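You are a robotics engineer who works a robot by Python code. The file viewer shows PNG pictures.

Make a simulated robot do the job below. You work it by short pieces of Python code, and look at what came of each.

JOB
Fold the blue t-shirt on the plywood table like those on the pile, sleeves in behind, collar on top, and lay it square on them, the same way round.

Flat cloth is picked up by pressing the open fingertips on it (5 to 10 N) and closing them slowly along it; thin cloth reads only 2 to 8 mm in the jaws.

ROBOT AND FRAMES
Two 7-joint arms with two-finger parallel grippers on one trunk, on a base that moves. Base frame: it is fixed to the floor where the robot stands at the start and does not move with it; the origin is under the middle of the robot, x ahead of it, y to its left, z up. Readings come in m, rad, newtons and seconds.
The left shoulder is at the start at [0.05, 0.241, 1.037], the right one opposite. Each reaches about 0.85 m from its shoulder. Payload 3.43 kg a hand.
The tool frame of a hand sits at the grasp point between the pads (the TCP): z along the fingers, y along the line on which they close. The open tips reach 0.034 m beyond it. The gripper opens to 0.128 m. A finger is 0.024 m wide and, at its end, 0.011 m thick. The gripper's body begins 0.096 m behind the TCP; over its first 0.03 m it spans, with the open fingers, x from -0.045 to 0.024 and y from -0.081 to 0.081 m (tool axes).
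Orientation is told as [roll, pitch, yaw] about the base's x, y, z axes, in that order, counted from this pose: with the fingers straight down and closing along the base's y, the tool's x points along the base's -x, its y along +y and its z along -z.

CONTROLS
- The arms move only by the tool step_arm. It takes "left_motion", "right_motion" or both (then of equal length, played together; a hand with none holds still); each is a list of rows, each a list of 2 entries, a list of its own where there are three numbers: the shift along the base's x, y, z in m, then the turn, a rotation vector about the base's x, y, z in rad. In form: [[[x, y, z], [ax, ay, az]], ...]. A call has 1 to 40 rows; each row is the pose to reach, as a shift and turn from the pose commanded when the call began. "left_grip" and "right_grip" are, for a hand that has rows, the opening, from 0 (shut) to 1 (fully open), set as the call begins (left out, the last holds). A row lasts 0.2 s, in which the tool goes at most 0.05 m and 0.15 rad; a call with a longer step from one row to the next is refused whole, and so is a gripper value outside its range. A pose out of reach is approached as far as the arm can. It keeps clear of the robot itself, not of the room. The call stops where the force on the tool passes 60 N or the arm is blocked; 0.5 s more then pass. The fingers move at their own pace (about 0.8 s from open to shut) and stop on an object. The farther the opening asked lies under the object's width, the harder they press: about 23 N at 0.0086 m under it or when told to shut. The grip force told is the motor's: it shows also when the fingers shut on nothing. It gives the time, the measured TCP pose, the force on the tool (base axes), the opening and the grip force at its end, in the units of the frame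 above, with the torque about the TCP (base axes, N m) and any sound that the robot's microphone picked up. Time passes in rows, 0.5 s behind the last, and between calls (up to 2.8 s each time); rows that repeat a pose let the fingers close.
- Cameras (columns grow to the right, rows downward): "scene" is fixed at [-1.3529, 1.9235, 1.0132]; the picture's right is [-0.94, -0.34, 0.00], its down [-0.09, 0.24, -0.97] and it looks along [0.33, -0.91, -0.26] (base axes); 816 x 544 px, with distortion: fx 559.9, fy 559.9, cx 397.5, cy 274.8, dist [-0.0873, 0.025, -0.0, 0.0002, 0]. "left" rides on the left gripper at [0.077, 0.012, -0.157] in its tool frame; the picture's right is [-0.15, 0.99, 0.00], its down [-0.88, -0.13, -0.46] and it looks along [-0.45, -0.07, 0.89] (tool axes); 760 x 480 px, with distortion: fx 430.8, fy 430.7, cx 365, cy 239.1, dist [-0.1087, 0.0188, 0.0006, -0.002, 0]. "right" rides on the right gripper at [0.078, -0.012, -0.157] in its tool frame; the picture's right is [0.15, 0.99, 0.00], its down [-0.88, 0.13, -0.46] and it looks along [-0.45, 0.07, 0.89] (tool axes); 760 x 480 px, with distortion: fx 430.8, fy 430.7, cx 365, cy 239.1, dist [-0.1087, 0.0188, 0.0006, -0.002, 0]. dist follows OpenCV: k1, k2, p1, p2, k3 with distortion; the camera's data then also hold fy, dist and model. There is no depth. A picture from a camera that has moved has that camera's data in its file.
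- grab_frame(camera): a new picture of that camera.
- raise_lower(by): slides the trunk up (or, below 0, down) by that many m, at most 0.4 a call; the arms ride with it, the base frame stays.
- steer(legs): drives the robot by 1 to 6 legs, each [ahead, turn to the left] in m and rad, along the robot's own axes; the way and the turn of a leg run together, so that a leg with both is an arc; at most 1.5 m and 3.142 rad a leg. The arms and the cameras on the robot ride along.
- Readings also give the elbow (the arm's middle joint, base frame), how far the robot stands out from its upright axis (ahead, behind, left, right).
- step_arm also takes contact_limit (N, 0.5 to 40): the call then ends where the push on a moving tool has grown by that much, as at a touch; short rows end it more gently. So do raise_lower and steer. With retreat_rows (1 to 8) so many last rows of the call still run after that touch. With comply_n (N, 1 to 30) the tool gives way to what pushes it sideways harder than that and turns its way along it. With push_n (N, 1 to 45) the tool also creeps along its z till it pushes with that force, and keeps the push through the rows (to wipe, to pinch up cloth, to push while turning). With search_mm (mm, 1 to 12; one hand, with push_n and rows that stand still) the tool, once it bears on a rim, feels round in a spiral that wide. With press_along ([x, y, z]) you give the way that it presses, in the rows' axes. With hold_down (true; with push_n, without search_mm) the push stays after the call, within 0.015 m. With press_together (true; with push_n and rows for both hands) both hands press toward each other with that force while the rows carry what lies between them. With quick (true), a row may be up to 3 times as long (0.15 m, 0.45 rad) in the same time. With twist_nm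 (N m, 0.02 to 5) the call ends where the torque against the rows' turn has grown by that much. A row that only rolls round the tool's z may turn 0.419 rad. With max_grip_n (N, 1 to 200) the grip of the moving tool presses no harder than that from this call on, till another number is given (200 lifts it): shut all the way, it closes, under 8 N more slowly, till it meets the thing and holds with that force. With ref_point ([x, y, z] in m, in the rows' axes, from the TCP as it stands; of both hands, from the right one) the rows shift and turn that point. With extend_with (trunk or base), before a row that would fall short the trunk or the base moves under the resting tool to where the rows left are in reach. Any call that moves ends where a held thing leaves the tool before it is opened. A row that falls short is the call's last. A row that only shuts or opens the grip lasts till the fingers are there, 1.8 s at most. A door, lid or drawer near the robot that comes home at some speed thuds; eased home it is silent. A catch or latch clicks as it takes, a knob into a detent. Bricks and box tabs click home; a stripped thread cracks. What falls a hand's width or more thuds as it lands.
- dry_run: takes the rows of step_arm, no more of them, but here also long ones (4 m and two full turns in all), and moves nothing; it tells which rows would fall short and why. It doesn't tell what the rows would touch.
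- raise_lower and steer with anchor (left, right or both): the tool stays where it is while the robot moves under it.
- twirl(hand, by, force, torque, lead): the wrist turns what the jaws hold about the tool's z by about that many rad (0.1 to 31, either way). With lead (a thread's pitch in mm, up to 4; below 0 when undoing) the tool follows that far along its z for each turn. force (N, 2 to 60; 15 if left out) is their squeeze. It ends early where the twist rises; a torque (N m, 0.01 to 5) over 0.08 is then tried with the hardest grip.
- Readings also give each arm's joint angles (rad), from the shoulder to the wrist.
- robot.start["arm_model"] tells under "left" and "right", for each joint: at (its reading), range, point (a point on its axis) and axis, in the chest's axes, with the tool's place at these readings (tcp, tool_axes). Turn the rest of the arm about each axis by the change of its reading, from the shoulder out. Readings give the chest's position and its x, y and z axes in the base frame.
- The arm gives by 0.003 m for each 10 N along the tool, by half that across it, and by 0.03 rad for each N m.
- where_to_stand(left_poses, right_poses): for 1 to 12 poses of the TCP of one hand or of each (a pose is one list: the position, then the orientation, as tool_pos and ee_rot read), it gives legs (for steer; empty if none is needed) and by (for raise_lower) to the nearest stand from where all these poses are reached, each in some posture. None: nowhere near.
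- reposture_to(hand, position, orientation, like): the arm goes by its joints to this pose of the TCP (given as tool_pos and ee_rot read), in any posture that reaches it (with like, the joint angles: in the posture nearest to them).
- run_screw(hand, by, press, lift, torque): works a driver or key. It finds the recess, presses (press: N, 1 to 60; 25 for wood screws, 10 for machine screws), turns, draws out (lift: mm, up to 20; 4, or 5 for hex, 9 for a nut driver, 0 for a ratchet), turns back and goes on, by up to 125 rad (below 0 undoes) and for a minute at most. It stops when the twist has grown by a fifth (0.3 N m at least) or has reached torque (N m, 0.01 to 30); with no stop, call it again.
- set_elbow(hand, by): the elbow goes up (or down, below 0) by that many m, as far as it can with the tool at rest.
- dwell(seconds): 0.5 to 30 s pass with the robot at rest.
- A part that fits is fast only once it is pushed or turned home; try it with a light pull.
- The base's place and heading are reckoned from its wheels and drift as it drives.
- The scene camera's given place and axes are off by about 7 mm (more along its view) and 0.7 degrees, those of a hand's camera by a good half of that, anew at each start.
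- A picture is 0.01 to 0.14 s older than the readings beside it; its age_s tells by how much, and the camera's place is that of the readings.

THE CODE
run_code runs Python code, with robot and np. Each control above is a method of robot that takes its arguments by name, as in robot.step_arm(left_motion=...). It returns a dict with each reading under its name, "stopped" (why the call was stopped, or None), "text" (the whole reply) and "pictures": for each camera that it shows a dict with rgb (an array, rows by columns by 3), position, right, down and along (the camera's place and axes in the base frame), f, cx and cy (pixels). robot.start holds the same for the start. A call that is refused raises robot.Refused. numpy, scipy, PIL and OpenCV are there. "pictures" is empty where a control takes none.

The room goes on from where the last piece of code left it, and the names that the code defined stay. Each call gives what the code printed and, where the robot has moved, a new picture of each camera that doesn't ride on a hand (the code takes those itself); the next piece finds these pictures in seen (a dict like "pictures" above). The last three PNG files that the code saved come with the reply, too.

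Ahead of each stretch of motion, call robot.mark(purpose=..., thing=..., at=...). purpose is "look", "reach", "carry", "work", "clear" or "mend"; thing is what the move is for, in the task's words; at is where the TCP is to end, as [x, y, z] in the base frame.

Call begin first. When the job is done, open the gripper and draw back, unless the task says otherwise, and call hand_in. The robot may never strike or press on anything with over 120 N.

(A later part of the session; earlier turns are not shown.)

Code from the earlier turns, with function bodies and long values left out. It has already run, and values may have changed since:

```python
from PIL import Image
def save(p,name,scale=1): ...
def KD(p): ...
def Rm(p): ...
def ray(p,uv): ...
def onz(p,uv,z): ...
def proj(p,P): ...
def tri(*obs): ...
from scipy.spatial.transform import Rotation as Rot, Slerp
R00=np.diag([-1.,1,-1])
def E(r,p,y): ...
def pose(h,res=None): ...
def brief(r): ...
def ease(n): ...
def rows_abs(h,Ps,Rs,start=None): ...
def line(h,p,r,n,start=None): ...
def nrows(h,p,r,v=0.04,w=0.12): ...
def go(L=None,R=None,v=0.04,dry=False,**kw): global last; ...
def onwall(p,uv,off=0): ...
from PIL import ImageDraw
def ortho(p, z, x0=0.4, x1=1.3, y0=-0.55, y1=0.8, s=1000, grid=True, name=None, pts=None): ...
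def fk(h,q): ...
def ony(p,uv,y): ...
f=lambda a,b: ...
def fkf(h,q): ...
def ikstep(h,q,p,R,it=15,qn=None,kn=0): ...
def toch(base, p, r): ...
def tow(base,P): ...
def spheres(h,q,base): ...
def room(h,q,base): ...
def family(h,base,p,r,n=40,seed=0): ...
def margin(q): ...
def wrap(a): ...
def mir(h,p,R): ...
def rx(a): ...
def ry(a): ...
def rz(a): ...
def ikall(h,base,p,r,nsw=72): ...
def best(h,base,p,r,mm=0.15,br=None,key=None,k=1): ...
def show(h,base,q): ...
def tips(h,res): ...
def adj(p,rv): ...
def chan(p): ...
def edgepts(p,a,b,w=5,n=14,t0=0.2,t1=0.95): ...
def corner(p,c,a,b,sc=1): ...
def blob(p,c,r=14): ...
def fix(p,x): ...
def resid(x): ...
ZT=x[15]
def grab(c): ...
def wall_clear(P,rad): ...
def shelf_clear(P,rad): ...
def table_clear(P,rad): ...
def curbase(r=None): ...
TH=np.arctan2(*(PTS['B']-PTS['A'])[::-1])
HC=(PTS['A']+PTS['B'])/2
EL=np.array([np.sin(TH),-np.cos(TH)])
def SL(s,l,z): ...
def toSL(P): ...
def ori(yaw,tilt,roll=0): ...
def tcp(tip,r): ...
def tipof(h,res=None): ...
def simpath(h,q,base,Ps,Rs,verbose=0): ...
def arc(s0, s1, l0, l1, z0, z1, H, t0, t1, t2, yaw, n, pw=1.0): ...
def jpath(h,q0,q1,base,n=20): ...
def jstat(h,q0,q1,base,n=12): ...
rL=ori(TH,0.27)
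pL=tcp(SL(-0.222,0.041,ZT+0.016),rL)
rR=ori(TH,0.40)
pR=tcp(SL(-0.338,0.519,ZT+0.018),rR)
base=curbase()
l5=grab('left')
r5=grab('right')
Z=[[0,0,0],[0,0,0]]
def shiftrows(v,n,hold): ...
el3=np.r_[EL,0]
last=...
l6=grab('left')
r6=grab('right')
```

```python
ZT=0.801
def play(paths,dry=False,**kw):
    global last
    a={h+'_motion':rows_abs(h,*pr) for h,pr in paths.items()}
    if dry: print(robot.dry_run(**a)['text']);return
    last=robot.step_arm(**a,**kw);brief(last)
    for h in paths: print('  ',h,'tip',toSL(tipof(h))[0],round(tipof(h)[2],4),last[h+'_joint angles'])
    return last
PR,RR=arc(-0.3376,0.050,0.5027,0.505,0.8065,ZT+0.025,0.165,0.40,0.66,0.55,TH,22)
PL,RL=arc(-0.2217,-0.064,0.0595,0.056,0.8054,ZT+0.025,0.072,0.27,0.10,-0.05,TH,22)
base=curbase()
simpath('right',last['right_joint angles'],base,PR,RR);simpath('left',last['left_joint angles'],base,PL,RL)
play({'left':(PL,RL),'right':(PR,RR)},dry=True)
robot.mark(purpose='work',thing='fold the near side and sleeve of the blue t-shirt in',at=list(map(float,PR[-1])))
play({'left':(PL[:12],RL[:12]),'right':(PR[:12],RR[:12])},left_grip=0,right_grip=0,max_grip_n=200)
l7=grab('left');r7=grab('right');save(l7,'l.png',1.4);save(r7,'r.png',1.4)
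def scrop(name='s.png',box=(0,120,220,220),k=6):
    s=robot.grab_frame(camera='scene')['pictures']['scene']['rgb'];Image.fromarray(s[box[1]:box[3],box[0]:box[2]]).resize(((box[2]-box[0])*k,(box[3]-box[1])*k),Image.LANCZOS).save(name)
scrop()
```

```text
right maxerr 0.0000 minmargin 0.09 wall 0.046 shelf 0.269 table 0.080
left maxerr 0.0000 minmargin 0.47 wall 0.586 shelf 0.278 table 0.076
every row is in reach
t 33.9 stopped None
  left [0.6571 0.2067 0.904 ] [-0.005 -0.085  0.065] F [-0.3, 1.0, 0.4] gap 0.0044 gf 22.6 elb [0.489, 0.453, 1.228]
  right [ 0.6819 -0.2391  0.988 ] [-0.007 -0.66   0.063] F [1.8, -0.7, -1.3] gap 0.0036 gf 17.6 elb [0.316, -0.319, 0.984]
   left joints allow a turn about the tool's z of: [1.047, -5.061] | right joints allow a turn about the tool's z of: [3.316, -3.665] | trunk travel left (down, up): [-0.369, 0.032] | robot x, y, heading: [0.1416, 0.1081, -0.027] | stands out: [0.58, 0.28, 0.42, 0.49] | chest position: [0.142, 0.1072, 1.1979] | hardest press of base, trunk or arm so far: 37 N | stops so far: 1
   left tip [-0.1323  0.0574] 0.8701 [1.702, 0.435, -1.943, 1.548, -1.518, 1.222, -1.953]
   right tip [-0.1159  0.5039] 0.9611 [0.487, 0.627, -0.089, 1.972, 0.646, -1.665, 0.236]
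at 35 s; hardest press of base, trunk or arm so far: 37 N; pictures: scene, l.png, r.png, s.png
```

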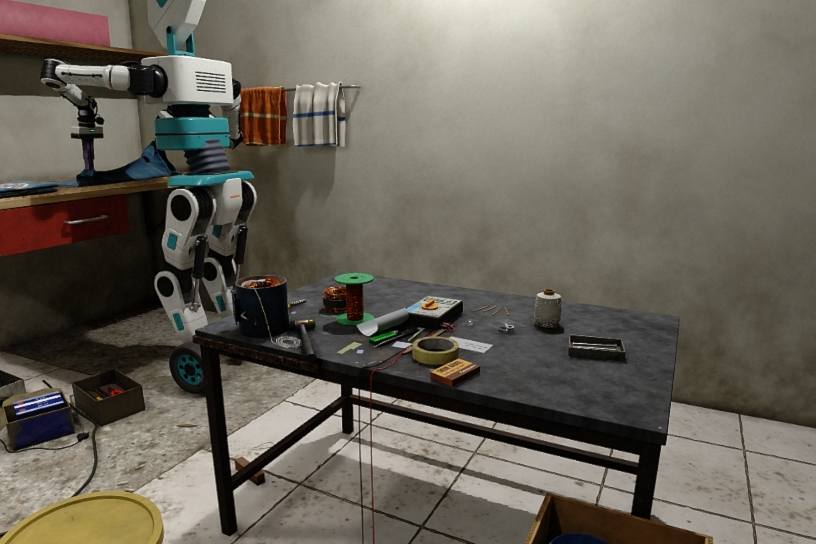

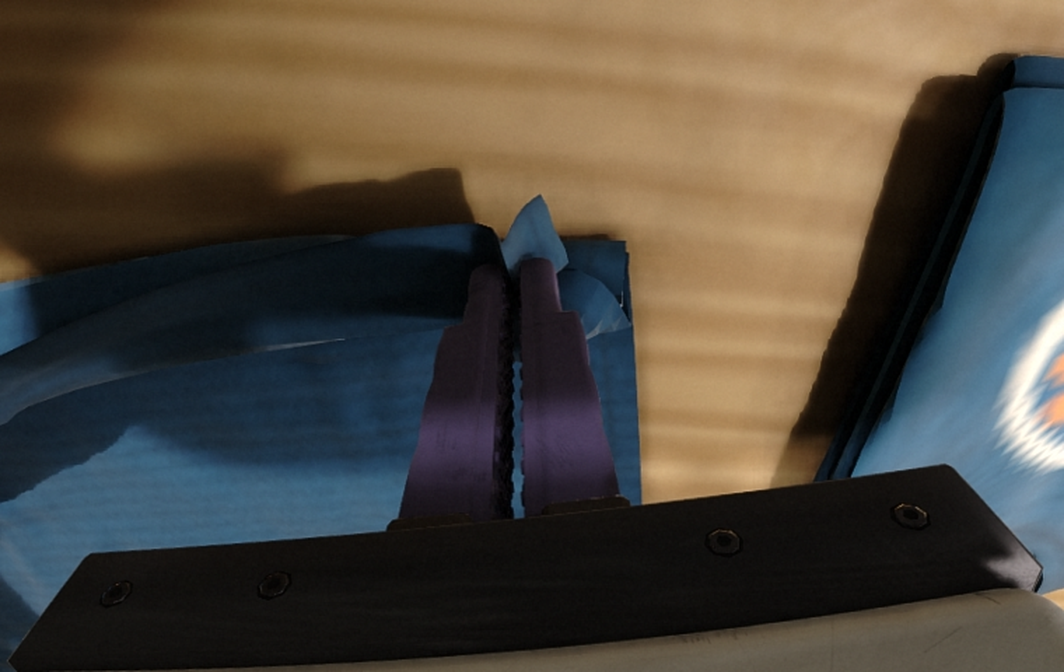

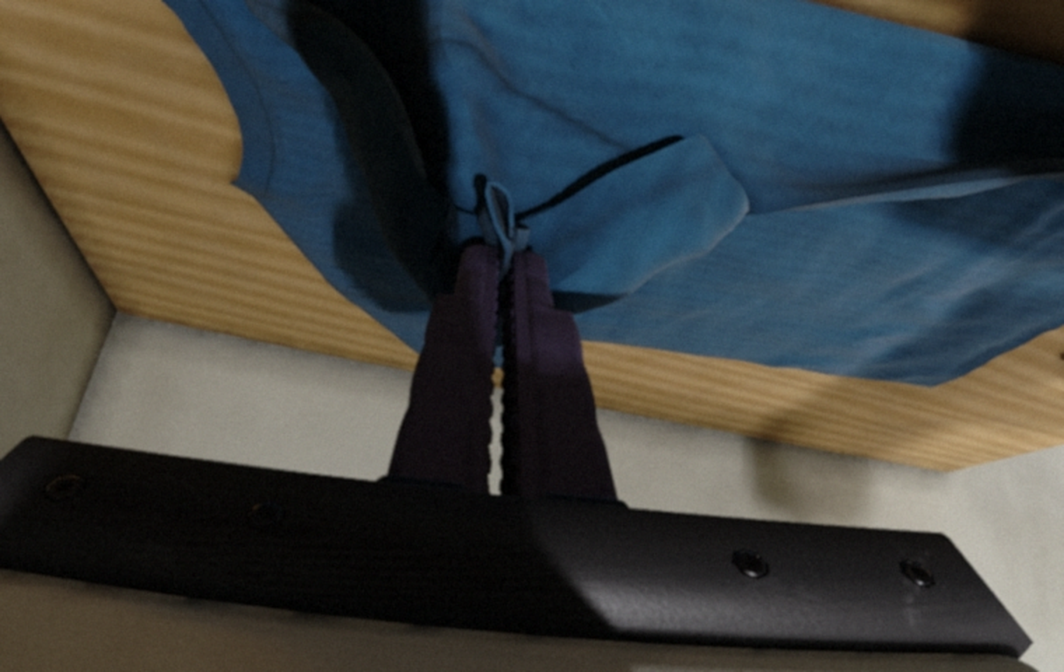

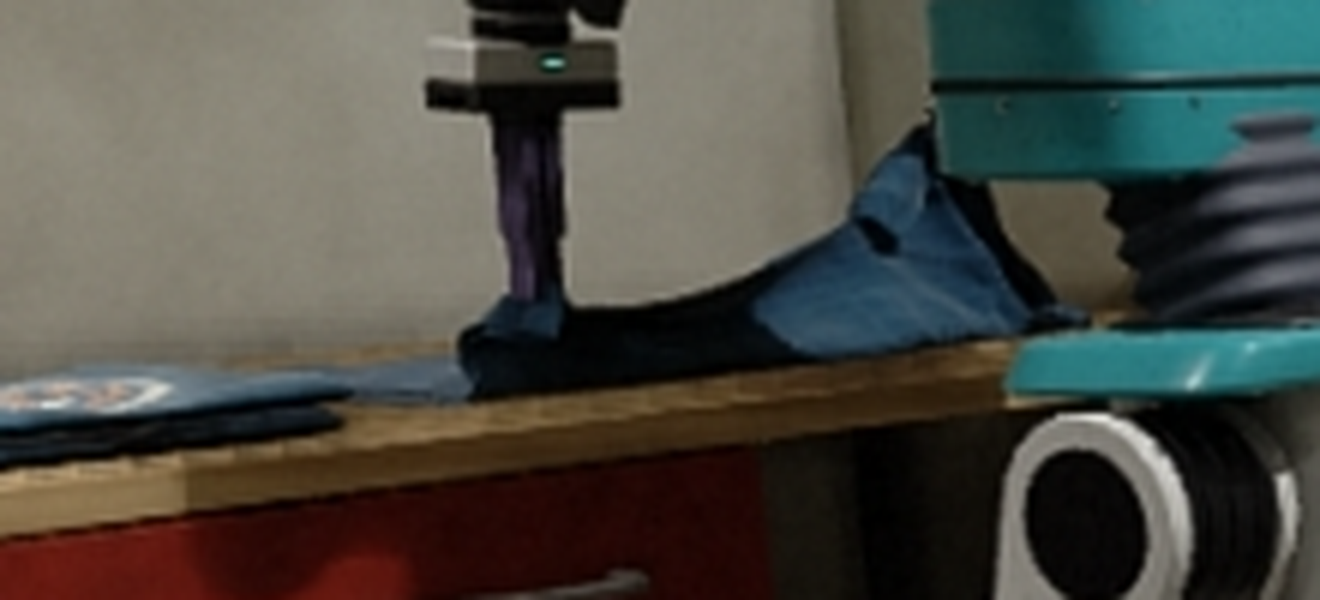

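```python
play({'left':(PL[12:],RL[12:]),'right':(PR[12:],RR[12:])})
l8=grab('left');r8=grab('right');save(l8,'l.png',1.4);save(r8,'r.png',1.4)
def orthoS(p,z,s0=-0.3,s1=0.45,l0=-0.1,l1=0.8,sc=1400,name='o.png',lines=(-0.137,0,0.137),gain=1.0):
    # shirt frame: up = +s, right = +l
    q=dict(p);R=rz(-TH);q['position']=R@(np.array(p['position'])-np.r_[HC,0])
    for k_ in('right','down','along'):q[k_]=R@np.array(p[k_])
    if gain!=1:q['rgb']=(255*(np.asarray(p['rgb'])/255.)**(1/gain)).astype(np.uint8)
    I=ortho(q,z,x0=s0,x1=s1,y0=-l1,y1=-l0,s=sc);d=ImageDraw.Draw(I,'RGBA')
    for s_ in lines:d.line([(0,(s1-s_)*sc),(I.width,(s1-s_)*sc)],fill=(255,0,0,150))
    if name:I.save(name)
    return I
orthoS(l8,ZT+0.006,s0=-0.25,s1=0.15,l0=-0.1,l1=0.4,sc=2200,gain=1.4)
```

```text
t 37.5 stopped None
  left [0.7298 0.2126 0.86  ] [0.007 0.049 0.054] F [-0.9, 0.4, 1.6] gap 0.0044 gf 22.6 elb [0.507, 0.381, 1.176]
  right [ 0.8503 -0.2311  0.8551] [ 0.005 -0.557  0.058] F [-0.3, -0.7, -0.7] gap 0.0036 gf 17.9 elb [0.426, -0.235, 1.029]
   left joints allow a turn about the tool's z of: [0.524, -5.585] | right joints allow a turn about the tool's z of: [3.665, -3.142] | trunk travel left (down, up): [-0.369, 0.032] | robot x, y, heading: [0.1416, 0.1081, -0.027] | stands out: [0.75, 0.28, 0.36, 0.4] | chest position: [0.1419, 0.1072, 1.1979] | hardest press of base, trunk or arm so far: 37 N | stops so far: 1
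   left tip [-0.0639  0.0554] 0.826 [1.52, 0.199, -1.887, 0.881, -1.37, 1.33, -2.403]
   right tip [0.0498 0.5055] 0.8262 [0.902, 0.326, -0.342, 0.883, 0.504, -1.161, -0.049]
at 38 s; hardest press of base, trunk or arm so far: 37 N; pictures: scene, l.png, r.png, o.png
```

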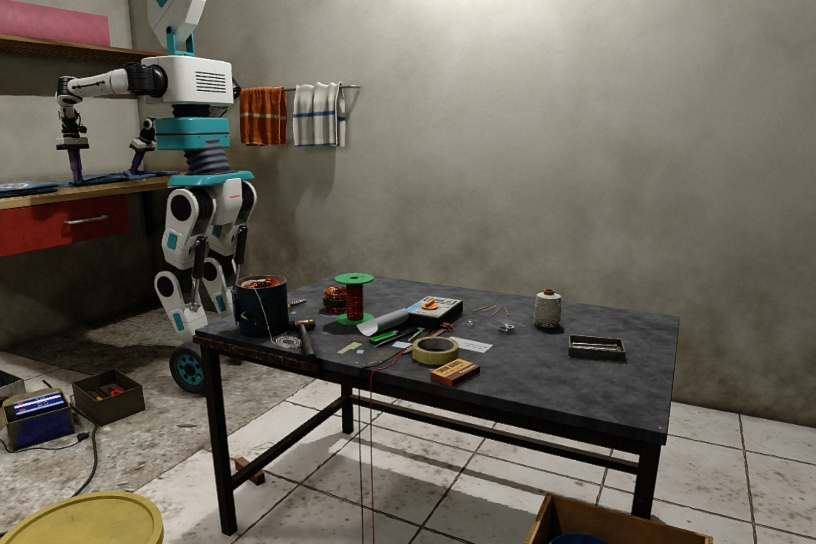

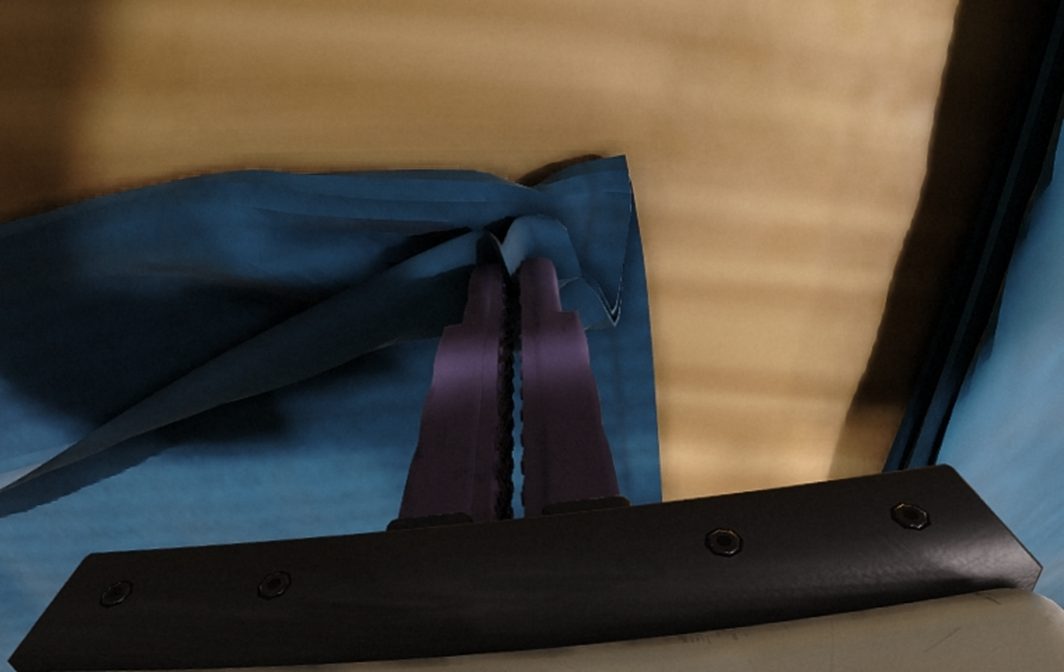

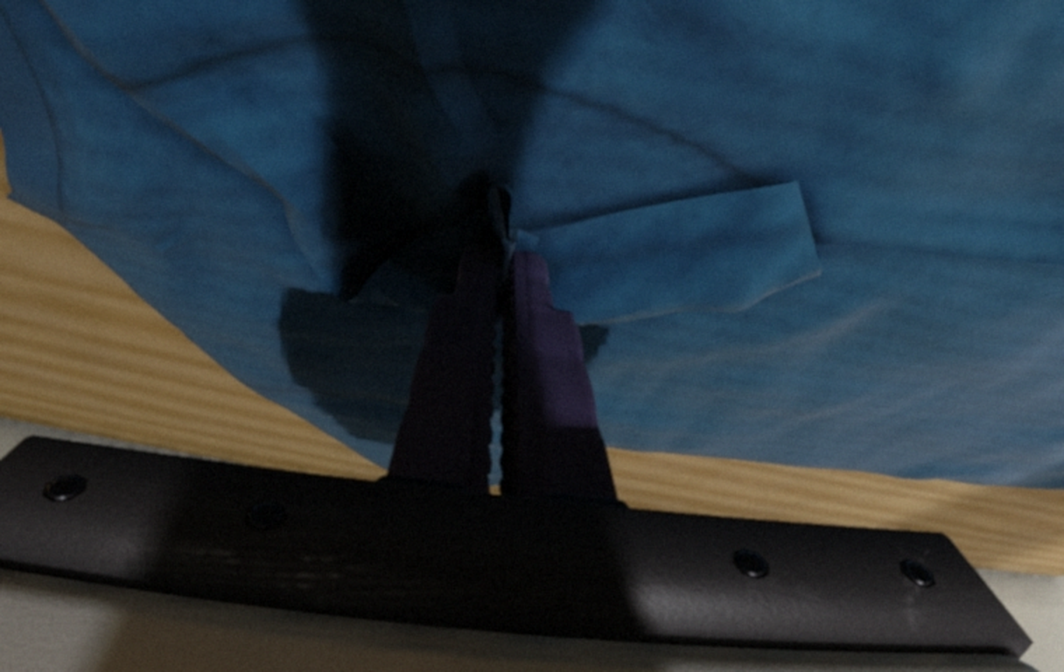

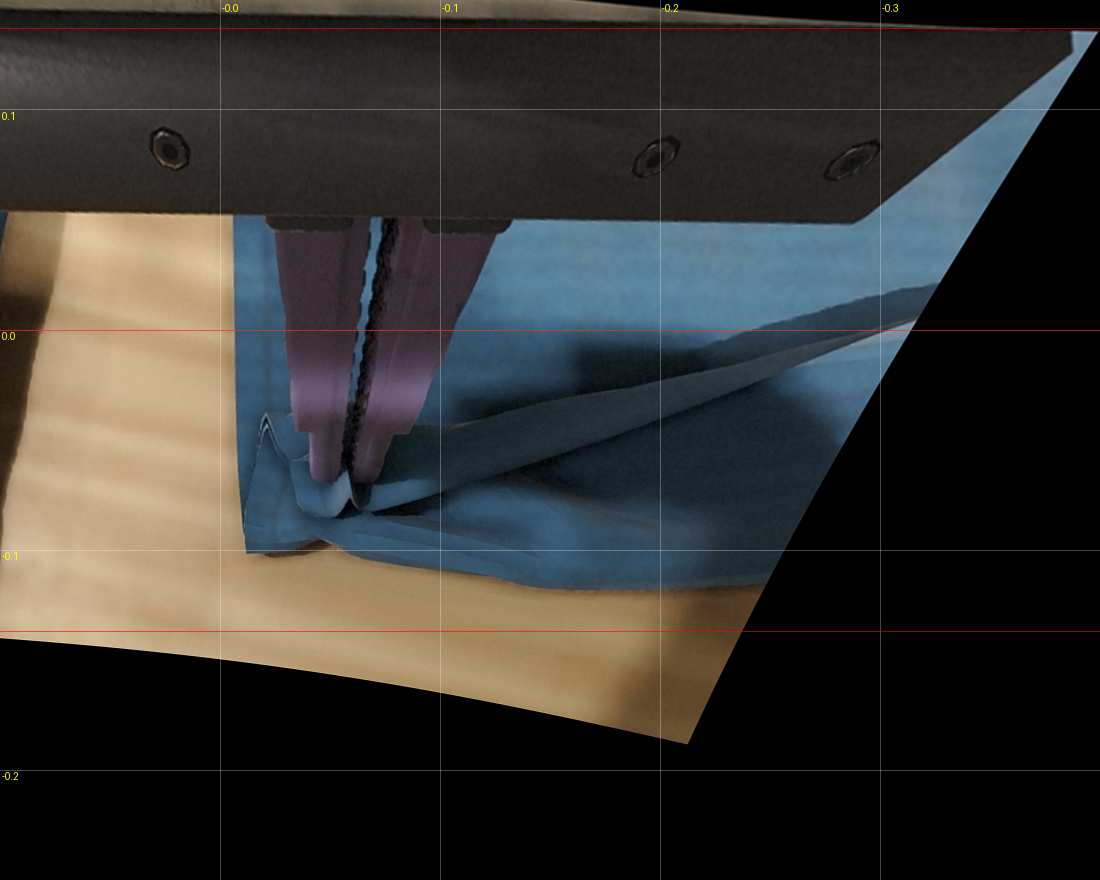

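```python
def drive_bases(b,legs,n=6):
    x,y,hd,z=b;out=[]
    for a,t in legs:
        for i in range(n):
            x+=a/n*np.cos(hd+t/n/2);y+=a/n*np.sin(hd+t/n/2);hd+=t/n;out.append((x,y,hd,z))
    return out
def simanchor(h,q,bases,p,r,verbose=0):
    out=[]
    for b in bases:
        pc,Rc=toch(b,p,r);q,e,pts=ikstep(h,q,pc,Rc);out.append((q,e,margin(q),*room(h,q,b),tow(b,pts[3])))
    a=np.array([o[1:6] for o in out]);print(h,'anchor maxerr %.4f minmargin %.2f wall %.3f shelf %.3f table %.3f'%(a[:,0].max(),*a[:,1:].min(0)),q.round(2),out[-1][6].round(2))
    return q
legs=[[0.13,-0.28],[0.125,0.31]]
B=drive_bases(curbase(),legs);print(np.round(B[-1],3))
B2=B+[(B[-1][0],B[-1][1],B[-1][2],z) for z in np.linspace(1.198,1.13,4)]
qs={h:simanchor(h,last[h+'_joint angles'],B2,*pose(h)) for h in('left','right')}
def tipline(h,tip1,r1,n,bump=0,start=None):
    p0,r0=start or pose(h);t0=p0+0.034*(r0.as_matrix()@R00)[:,2];rv=(r1*r0.inv()).as_rotvec();Ps=[];Rs=[]
    for u in ease(n):
        r=Rot.from_rotvec(rv*u)*r0;Ps.append(tcp(t0+(np.array(tip1)-t0)*u+[0,0,bump*np.sin(np.pi*u)],r));Rs.append(r)
    return Ps,Rs
for t in(-0.7,-0.9,-1.05): simpath('left',qs['left'],B2[-1],*tipline('left',SL(-0.08,0.055,ZT+0.03),ori(TH,t),10),verbose=20)
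for t in(-0.3,-0.45,-0.6): simpath('right',qs['right'],B2[-1],*tipline('right',SL(0.04,0.505,ZT+0.03),ori(TH,t),10),verbose=20)
print(toSL(onz(l7,np.array([[625,241]])/1.4,ZT+0.005)))
orthoS(r8,ZT+0.005,s0=-0.1,s1=0.45,l0=0.2,l1=0.8,sc=1800,gain=1.4)
```

```text
[0.393 0.067 0.003 1.198]
left anchor maxerr 0.0000 minmargin 0.33 wall 0.679 shelf 0.234 table 0.095 [ 1.79  0.7  -1.94  2.18 -1.51  1.3  -1.66] [0.69 0.5  1.18]
right anchor maxerr 0.0000 minmargin 0.26 wall 0.048 shelf 0.297 table 0.018 [ 0.17  0.64 -0.07  2.25  0.59 -1.7   0.4 ] [ 0.51 -0.36  0.89]
left maxerr 0.0000 minmargin 0.36 wall 0.695 shelf 0.262 table 0.078
     [ 1.78  0.7  -1.93  2.15 -1.46  1.31 -1.7 ] [0.    0.365 0.695 0.263 0.095] [0.69 0.49 1.18]
     [ 1.59  0.55 -1.89  1.56 -0.95  1.63 -2.15] [0.    0.376 0.695 0.269 0.078] [0.72 0.45 1.13]
left maxerr 0.0000 minmargin 0.22 wall 0.695 shelf 0.262 table 0.064
     [ 1.78  0.7  -1.93  2.14 -1.45  1.32 -1.71] [0.    0.377 0.695 0.263 0.095] [0.69 0.49 1.18]
     [ 1.51  0.45 -1.9   1.32 -0.84  1.79 -2.26] [0.    0.221 0.695 0.278 0.064] [0.73 0.43 1.11]
left maxerr 0.0000 minmargin 0.09 wall 0.695 shelf 0.262 table 0.053
     [ 1.78  0.7  -1.93  2.13 -1.44  1.32 -1.72] [0.    0.387 0.695 0.263 0.095] [0.69 0.49 1.17]
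     [ 1.44  0.37 -1.92  1.13 -0.77  1.92 -2.34] [0.    0.09  0.695 0.289 0.053] [0.73 0.4  1.08]
right maxerr 0.0000 minmargin 0.00 wall 0.083 shelf 0.233 table 0.021
     [ 0.23  0.64 -0.1   2.21  0.62 -1.77  0.4 ] [0.    0.238 0.083 0.286 0.021] [ 0.52 -0.36  0.89]
     [ 1.17  0.71 -1.05  1.36  1.38 -2.01  0.53] [0.    0.    0.132 0.243 0.096] [ 0.67 -0.36  1.04]
right maxerr 0.0000 minmargin 0.00 wall 0.085 shelf 0.233 table 0.022
     [ 0.25  0.64 -0.1   2.21  0.63 -1.78  0.4 ] [0.    0.227 0.085 0.284 0.022] [ 0.52 -0.36  0.89]
     [ 1.32  0.63 -1.3   1.13  1.53 -2.01  0.45] [0.    0.    0.158 0.258 0.091] [ 0.7  -0.34  1.07]
right maxerr 0.0000 minmargin 0.00 wall 0.087 shelf 0.233 table 0.023
     [ 0.26  0.64 -0.11  2.2   0.63 -1.79  0.4 ] [0.    0.216 0.087 0.282 0.023] [ 0.53 -0.36  0.89]
     [ 1.45  0.49 -1.61  0.83  1.73 -2.01  0.31] [0.    0.    0.199 0.235 0.084] [ 0.72 -0.3   1.1 ]
[[-0.1169  0.0096]]
at 38 s; hardest press of base, trunk or arm so far: 37 N; pictures: o.png
```

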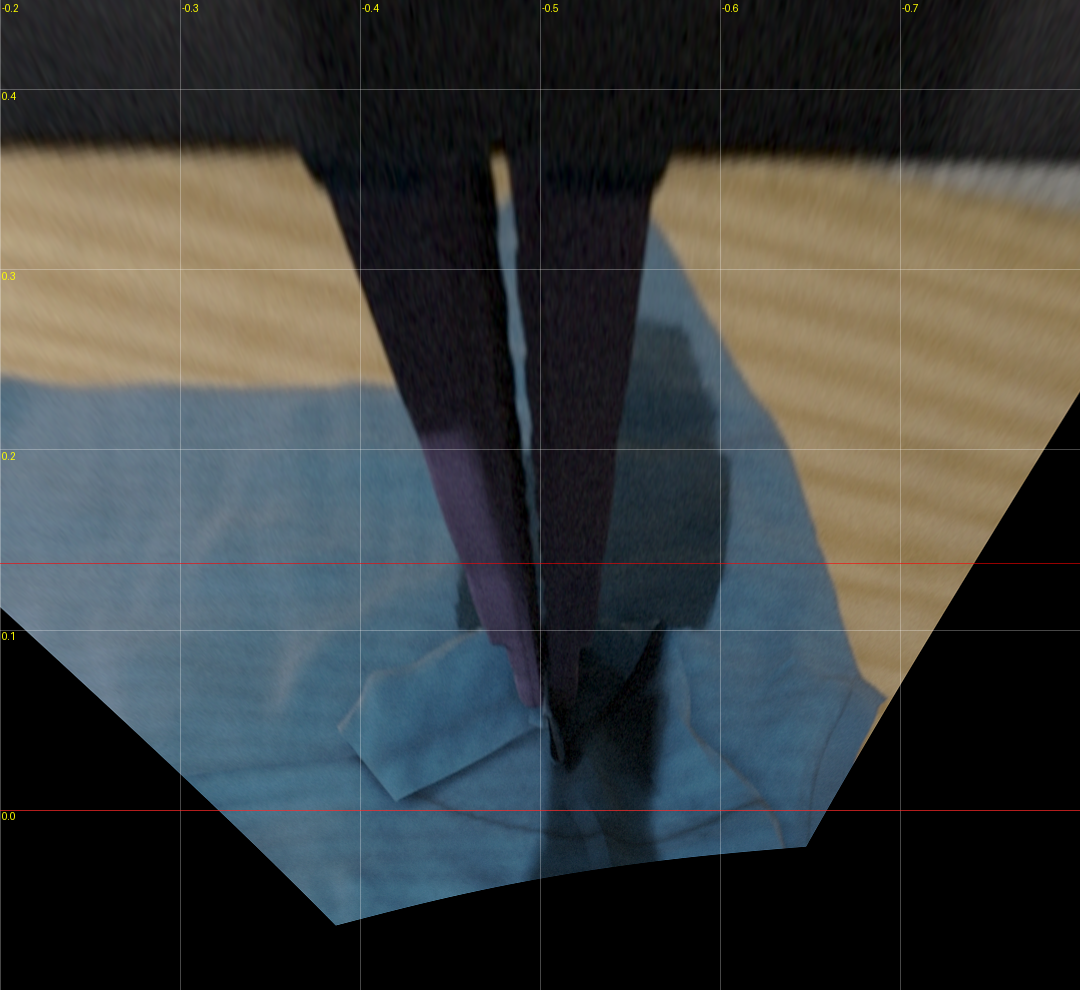

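```python
from scipy.interpolate import PchipInterpolator,CubicSpline
def spline(h,keys,n,yaw=None,tk=None):
    # keys: (s,l,z,tilt) of the fingertips; begins at the present pose
    t0=tipof(h);s0,l0=toSL(t0)[0];e=last[h+'_ee_rot']
    K=np.array([[s0,l0,t0[2],-e[1]]]+[list(k_) for k_ in keys])
    tt=np.linspace(0,1,len(K)) if tk is None else tk
    c=CubicSpline(tt,K,bc_type='clamped');Ps=[];Rs=[]
    for u in np.arange(1,n+1)/n:
        s,l,z,t=c(u);r=ori(TH if yaw is None else yaw,t);Ps.append(tcp(SL(s,l,z),r));Rs.append(r)
    return Ps,Rs
def stepmax(pr,h):
    p0,r0=pose(h);P=np.vstack([p0,pr[0]]);R=[r0]+list(pr[1])
    return np.linalg.norm(np.diff(P,axis=0),axis=1).max().round(3),round(max((b*a.inv()).magnitude() for a,b in zip(R,R[1:])),3)
print(toSL(onz(r7,np.array([[800,2],[900,25],[1060,62]])/1.4,ZT+0.003)))
kR=[(0.0,0.505,ZT+0.125,0.60),(-0.09,0.505,ZT+0.19,0.70),(-0.155,0.505,ZT+0.168,0.66)]
kL=[(-0.085,0.056,ZT+0.055,-0.05),(-0.12,0.056,ZT+0.082,0.0),(-0.168,0.056,ZT+0.058,0.0)]
pr=spline('right',kR,11);pl=spline('left',kL,11);print(stepmax(pr,'right'),stepmax(pl,'left'))
base=curbase();simpath('right',last['right_joint angles'],base,*pr,verbose=5)
robot.mark(purpose='mend',thing='roll the near fold of the blue t-shirt back to its line',at=list(map(float,pr[0][-1])))
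play({'left':pl,'right':pr})
l9=grab('left');r9=grab('right');save(r9,'r.png',1.4)
orthoS(l9,ZT+0.004,s0=-0.3,s1=0.1,l0=-0.1,l1=0.4,sc=2200,gain=1.4,name='o1.png')
orthoS(r9,ZT+0.004,s0=-0.25,s1=0.3,l0=0.1,l1=0.8,sc=1600,gain=1.4,name='o2.png')
```

```text
[[-0.1365  0.3841]
 [-0.1372  0.3326]
 [-0.1404  0.2425]]
(np.float64(0.041), 0.034) (np.float64(0.019), 0.016)
right maxerr 0.0000 minmargin 0.28 wall 0.032 shelf 0.241 table 0.092
     [ 0.89  0.34 -0.34  0.95  0.5  -1.2  -0.03] [0.    0.744 0.14  0.288 0.092] [ 0.42 -0.24  1.03]
     [ 0.69  0.56 -0.18  1.74  0.6  -1.63  0.18] [0.    0.381 0.071 0.262 0.148] [ 0.36 -0.3   1.01]
     [ 0.39  0.66  0.01  2.12  0.7  -1.73  0.26] [0.    0.282 0.032 0.342 0.158] [ 0.29 -0.33  0.98]
     [ 0.39  0.66  0.01  2.12  0.7  -1.73  0.26] [0.    0.282 0.032 0.342 0.158] [ 0.29 -0.33  0.98]
t 41.0 stopped None
  left [0.6251 0.2062 0.8928] [-0.002  0.007  0.059] F [-0.3, 0.5, -0.4] gap 0.0044 gf 22.9 elb [0.488, 0.457, 1.222]
  right [ 0.6431 -0.2432  0.9961] [ 0.    -0.653  0.052] F [-0.5, 0.6, 0.4] gap 0.0036 gf 17.7 elb [0.293, -0.328, 0.98]
   left joints allow a turn about the tool's z of: [1.047, -5.061] | right joints allow a turn about the tool's z of: [3.665, -3.665] | trunk travel left (down, up): [-0.369, 0.032] | robot x, y, heading: [0.1416, 0.1081, -0.027] | stands out: [0.54, 0.28, 0.43, 0.5] | chest position: [0.1422, 0.1072, 1.1987] | hardest press of base, trunk or arm so far: 37 N | stops so far: 1
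   left tip [-0.1674  0.0559] 0.8588 [1.676, 0.45, -1.937, 1.592, -1.471, 1.251, -1.948]
   right tip [-0.1551  0.5057] 0.9691 [0.393, 0.656, 0.005, 2.112, 0.691, -1.735, 0.267]
at 42 s; hardest press of base, trunk or arm so far: 37 N; pictures: scene, r.png, o1.png, o2.png
```

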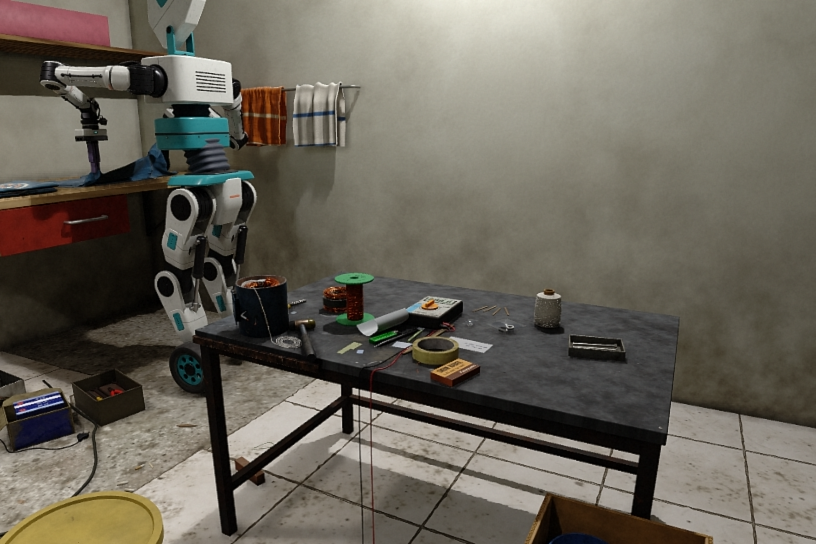

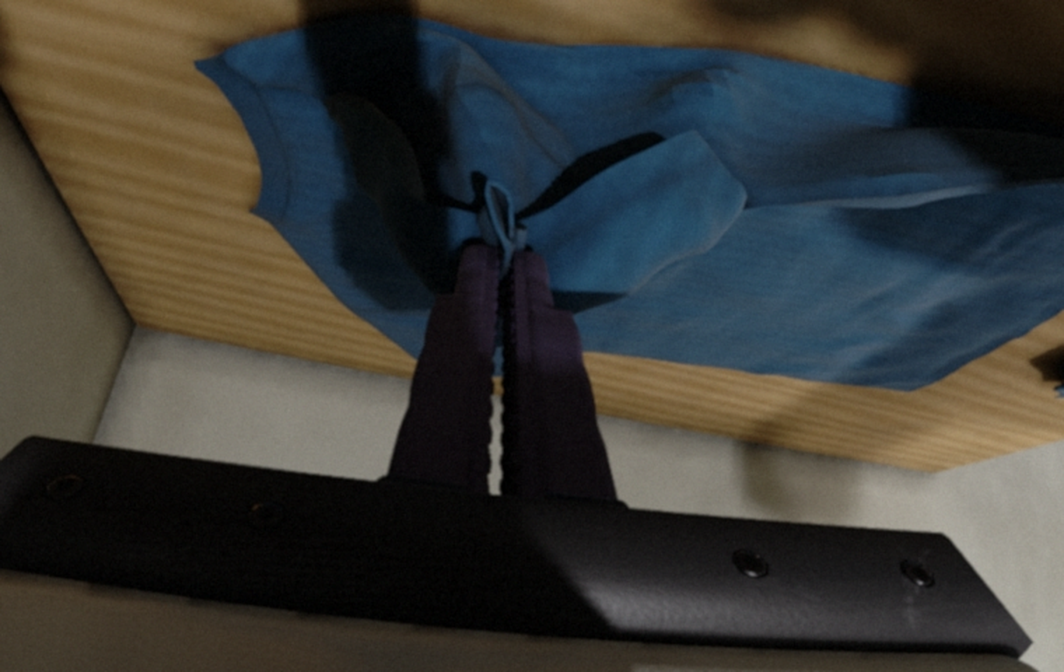

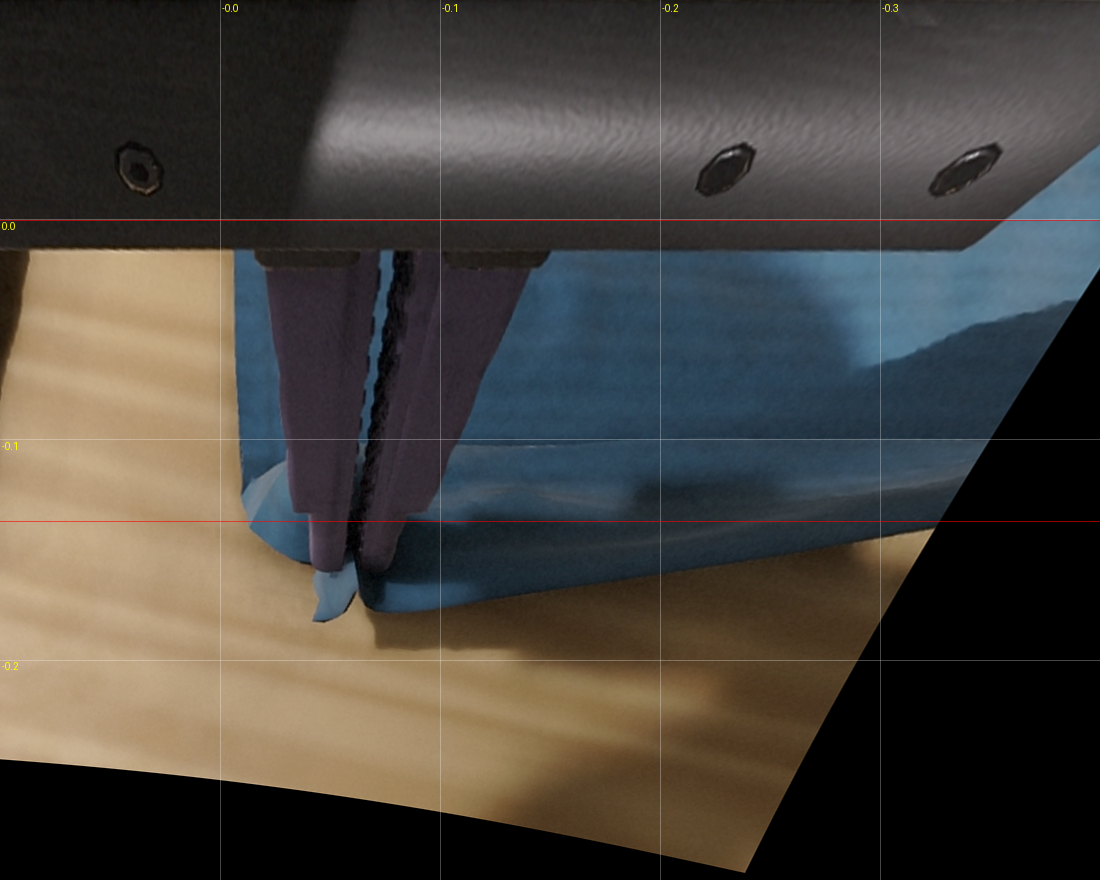

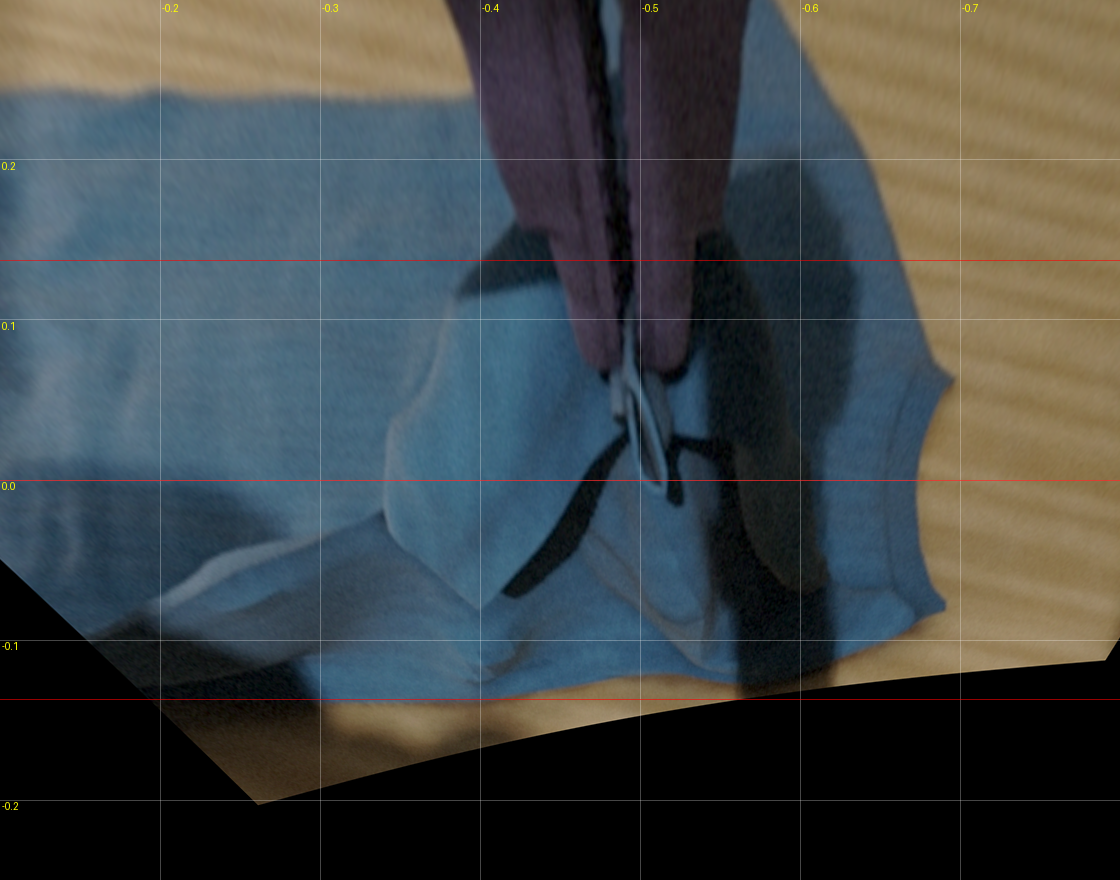

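```python
pr=spline('right',[(-0.195,0.515,ZT+0.15,0.62),(-0.235,0.522,ZT+0.112,0.55)],6);pl=spline('left',[(-0.175,0.058,ZT+0.052,0.0),(-0.183,0.061,ZT+0.044,0.0)],6)
simpath('right',last['right_joint angles'],base,*pr)
play({'left':pl,'right':pr})
r10=grab('right');save(r10,'r.png',1.4)
orthoS(r10,ZT+0.002,s0=-0.3,s1=0.3,l0=0.1,l1=0.8,sc=1600,gain=1.4,name='o2.png')
```

```text
right maxerr 0.0000 minmargin 0.26 wall 0.013 shelf 0.345 table 0.160
t 43.5 stopped None
  left [0.6092 0.2002 0.8786] [ 0.002 -0.002  0.059] F [-0.5, 0.9, -0.6] gap 0.0044 gf 23.2 elb [0.489, 0.455, 1.22]
  right [ 0.567  -0.2637  0.9421] [-0.007 -0.548  0.066] F [1.3, 0.2, 0.4] gap 0.0036 gf 17.9 elb [0.214, -0.336, 0.962]
   left joints allow a turn about the tool's z of: [1.047, -4.887] | right joints allow a turn about the tool's z of: [3.142, -3.665] | trunk travel left (down, up): [-0.369, 0.032] | robot x, y, heading: [0.1416, 0.1081, -0.027] | stands out: [0.51, 0.28, 0.43, 0.51] | chest position: [0.1422, 0.1072, 1.1973] | hardest press of base, trunk or arm so far: 37 N | stops so far: 1
   left tip [-0.1833  0.0608] 0.8446 [1.676, 0.442, -1.974, 1.649, -1.501, 1.208, -1.88]
   right tip [-0.2352  0.5216] 0.9131 [0.059, 0.686, 0.209, 2.26, 0.752, -1.731, 0.215]
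at 44 s; hardest press of base, trunk or arm so far: 37 N; pictures: scene, r.png, o2.png
```

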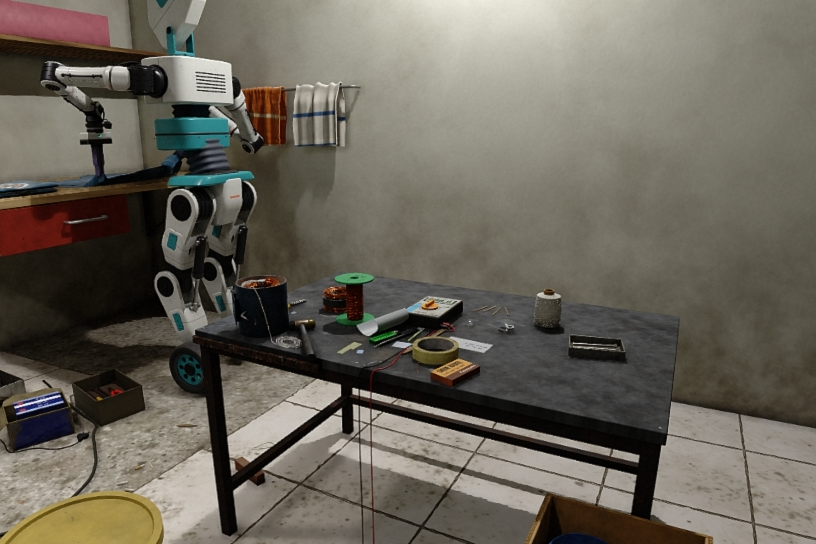

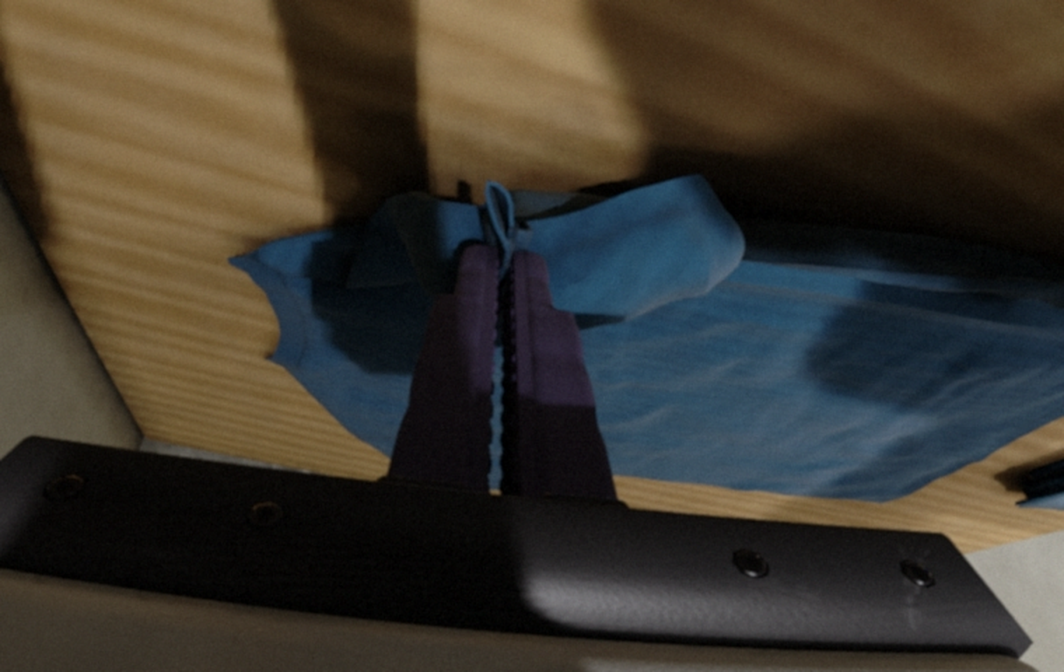

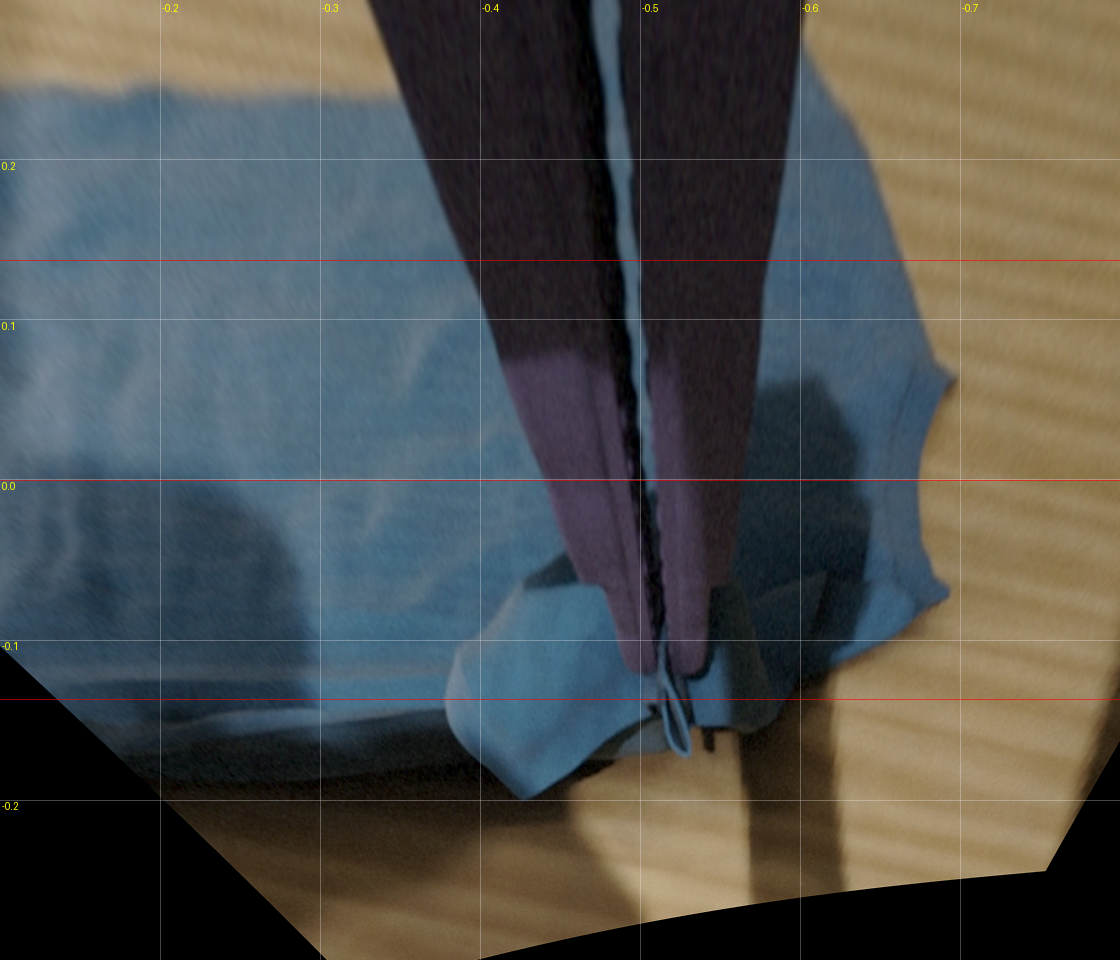

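```python
pr=tipline('right',SL(-0.318,0.524,ZT+0.052),ori(TH-0.2,0.45),6);pl=tipline('left',SL(-0.205,0.063,ZT+0.03),ori(TH,0.1),6)
simpath('right',last['right_joint angles'],base,*pr,verbose=2)
pr2=tipline('right',SL(-0.318,0.524,ZT+0.052),ori(TH-0.4,0.42),6);simpath('right',last['right_joint angles'],base,*pr2,verbose=2)
```

```text
right maxerr 0.0000 minmargin 0.10 wall 0.015 shelf 0.419 table 0.113
     [ 0.02  0.68  0.22  2.28  0.74 -1.73  0.23] [0.    0.231 0.015 0.419 0.162] [ 0.2  -0.33  0.96]
     [-0.11  0.64  0.26  2.35  0.68 -1.73  0.29] [0.    0.164 0.019 0.448 0.141] [ 0.17 -0.32  0.95]
     [-0.23  0.6   0.3   2.4   0.61 -1.73  0.33] [0.    0.111 0.026 0.476 0.119] [ 0.14 -0.31  0.95]
     [-0.27  0.58  0.3   2.42  0.59 -1.72  0.35] [0.    0.097 0.028 0.485 0.113] [ 0.13 -0.31  0.95]
right maxerr 0.0000 minmargin 0.10 wall 0.016 shelf 0.418 table 0.114
     [ 0.03  0.67  0.21  2.29  0.72 -1.74  0.26] [0.    0.228 0.016 0.418 0.162] [ 0.21 -0.33  0.96]
     [-0.07  0.63  0.21  2.36  0.61 -1.79  0.4 ] [0.    0.158 0.024 0.444 0.141] [ 0.18 -0.32  0.95]
     [-0.15  0.58  0.2   2.4   0.5  -1.83  0.52] [0.    0.109 0.034 0.468 0.12 ] [ 0.16 -0.31  0.94]
     [-0.18  0.56  0.2   2.42  0.47 -1.84  0.56] [0.    0.098 0.038 0.475 0.114] [ 0.15 -0.3   0.94]
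at 44 s; hardest press of base, trunk or arm so far: 37 N; pictures: none, as the robot has not moved
```

```python
play({'left':pl,'right':pr})
r11=grab('right');save(r11,'r.png',1.4)
orthoS(r11,ZT+0.002,s0=-0.35,s1=0.25,l0=0.1,l1=0.8,sc=1600,gain=1.4,name='o2.png')
```

```text
t 45.7 stopped None
  left [0.5845 0.1966 0.8649] [-0.005 -0.096  0.061] F [0.5, 0.2, -0.1] gap 0.0044 gf 23.0 elb [0.486, 0.461, 1.221]
  right [ 0.4877 -0.2678  0.8836] [ 0.005 -0.452 -0.14 ] F [1.6, 1.4, -0.7] gap 0.0036 gf 17.7 elb [0.13, -0.31, 0.946]
   left joints allow a turn about the tool's z of: [1.222, -4.712] | right joints allow a turn about the tool's z of: [1.745, -4.014] | trunk travel left (down, up): [-0.369, 0.032] | robot x, y, heading: [0.1416, 0.1081, -0.027] | stands out: [0.48, 0.28, 0.43, 0.48] | chest position: [0.1421, 0.1072, 1.1973] | hardest press of base, trunk or arm so far: 37 N | stops so far: 1
   left tip [-0.205   0.0632] 0.8311 [1.682, 0.463, -2.023, 1.824, -1.676, 1.14, -1.674]
   right tip [-0.3177  0.5237] 0.853 [-0.272, 0.583, 0.311, 2.416, 0.602, -1.717, 0.342]
at 46 s; hardest press of base, trunk or arm so far: 37 N; pictures: scene, r.png, o2.png
```

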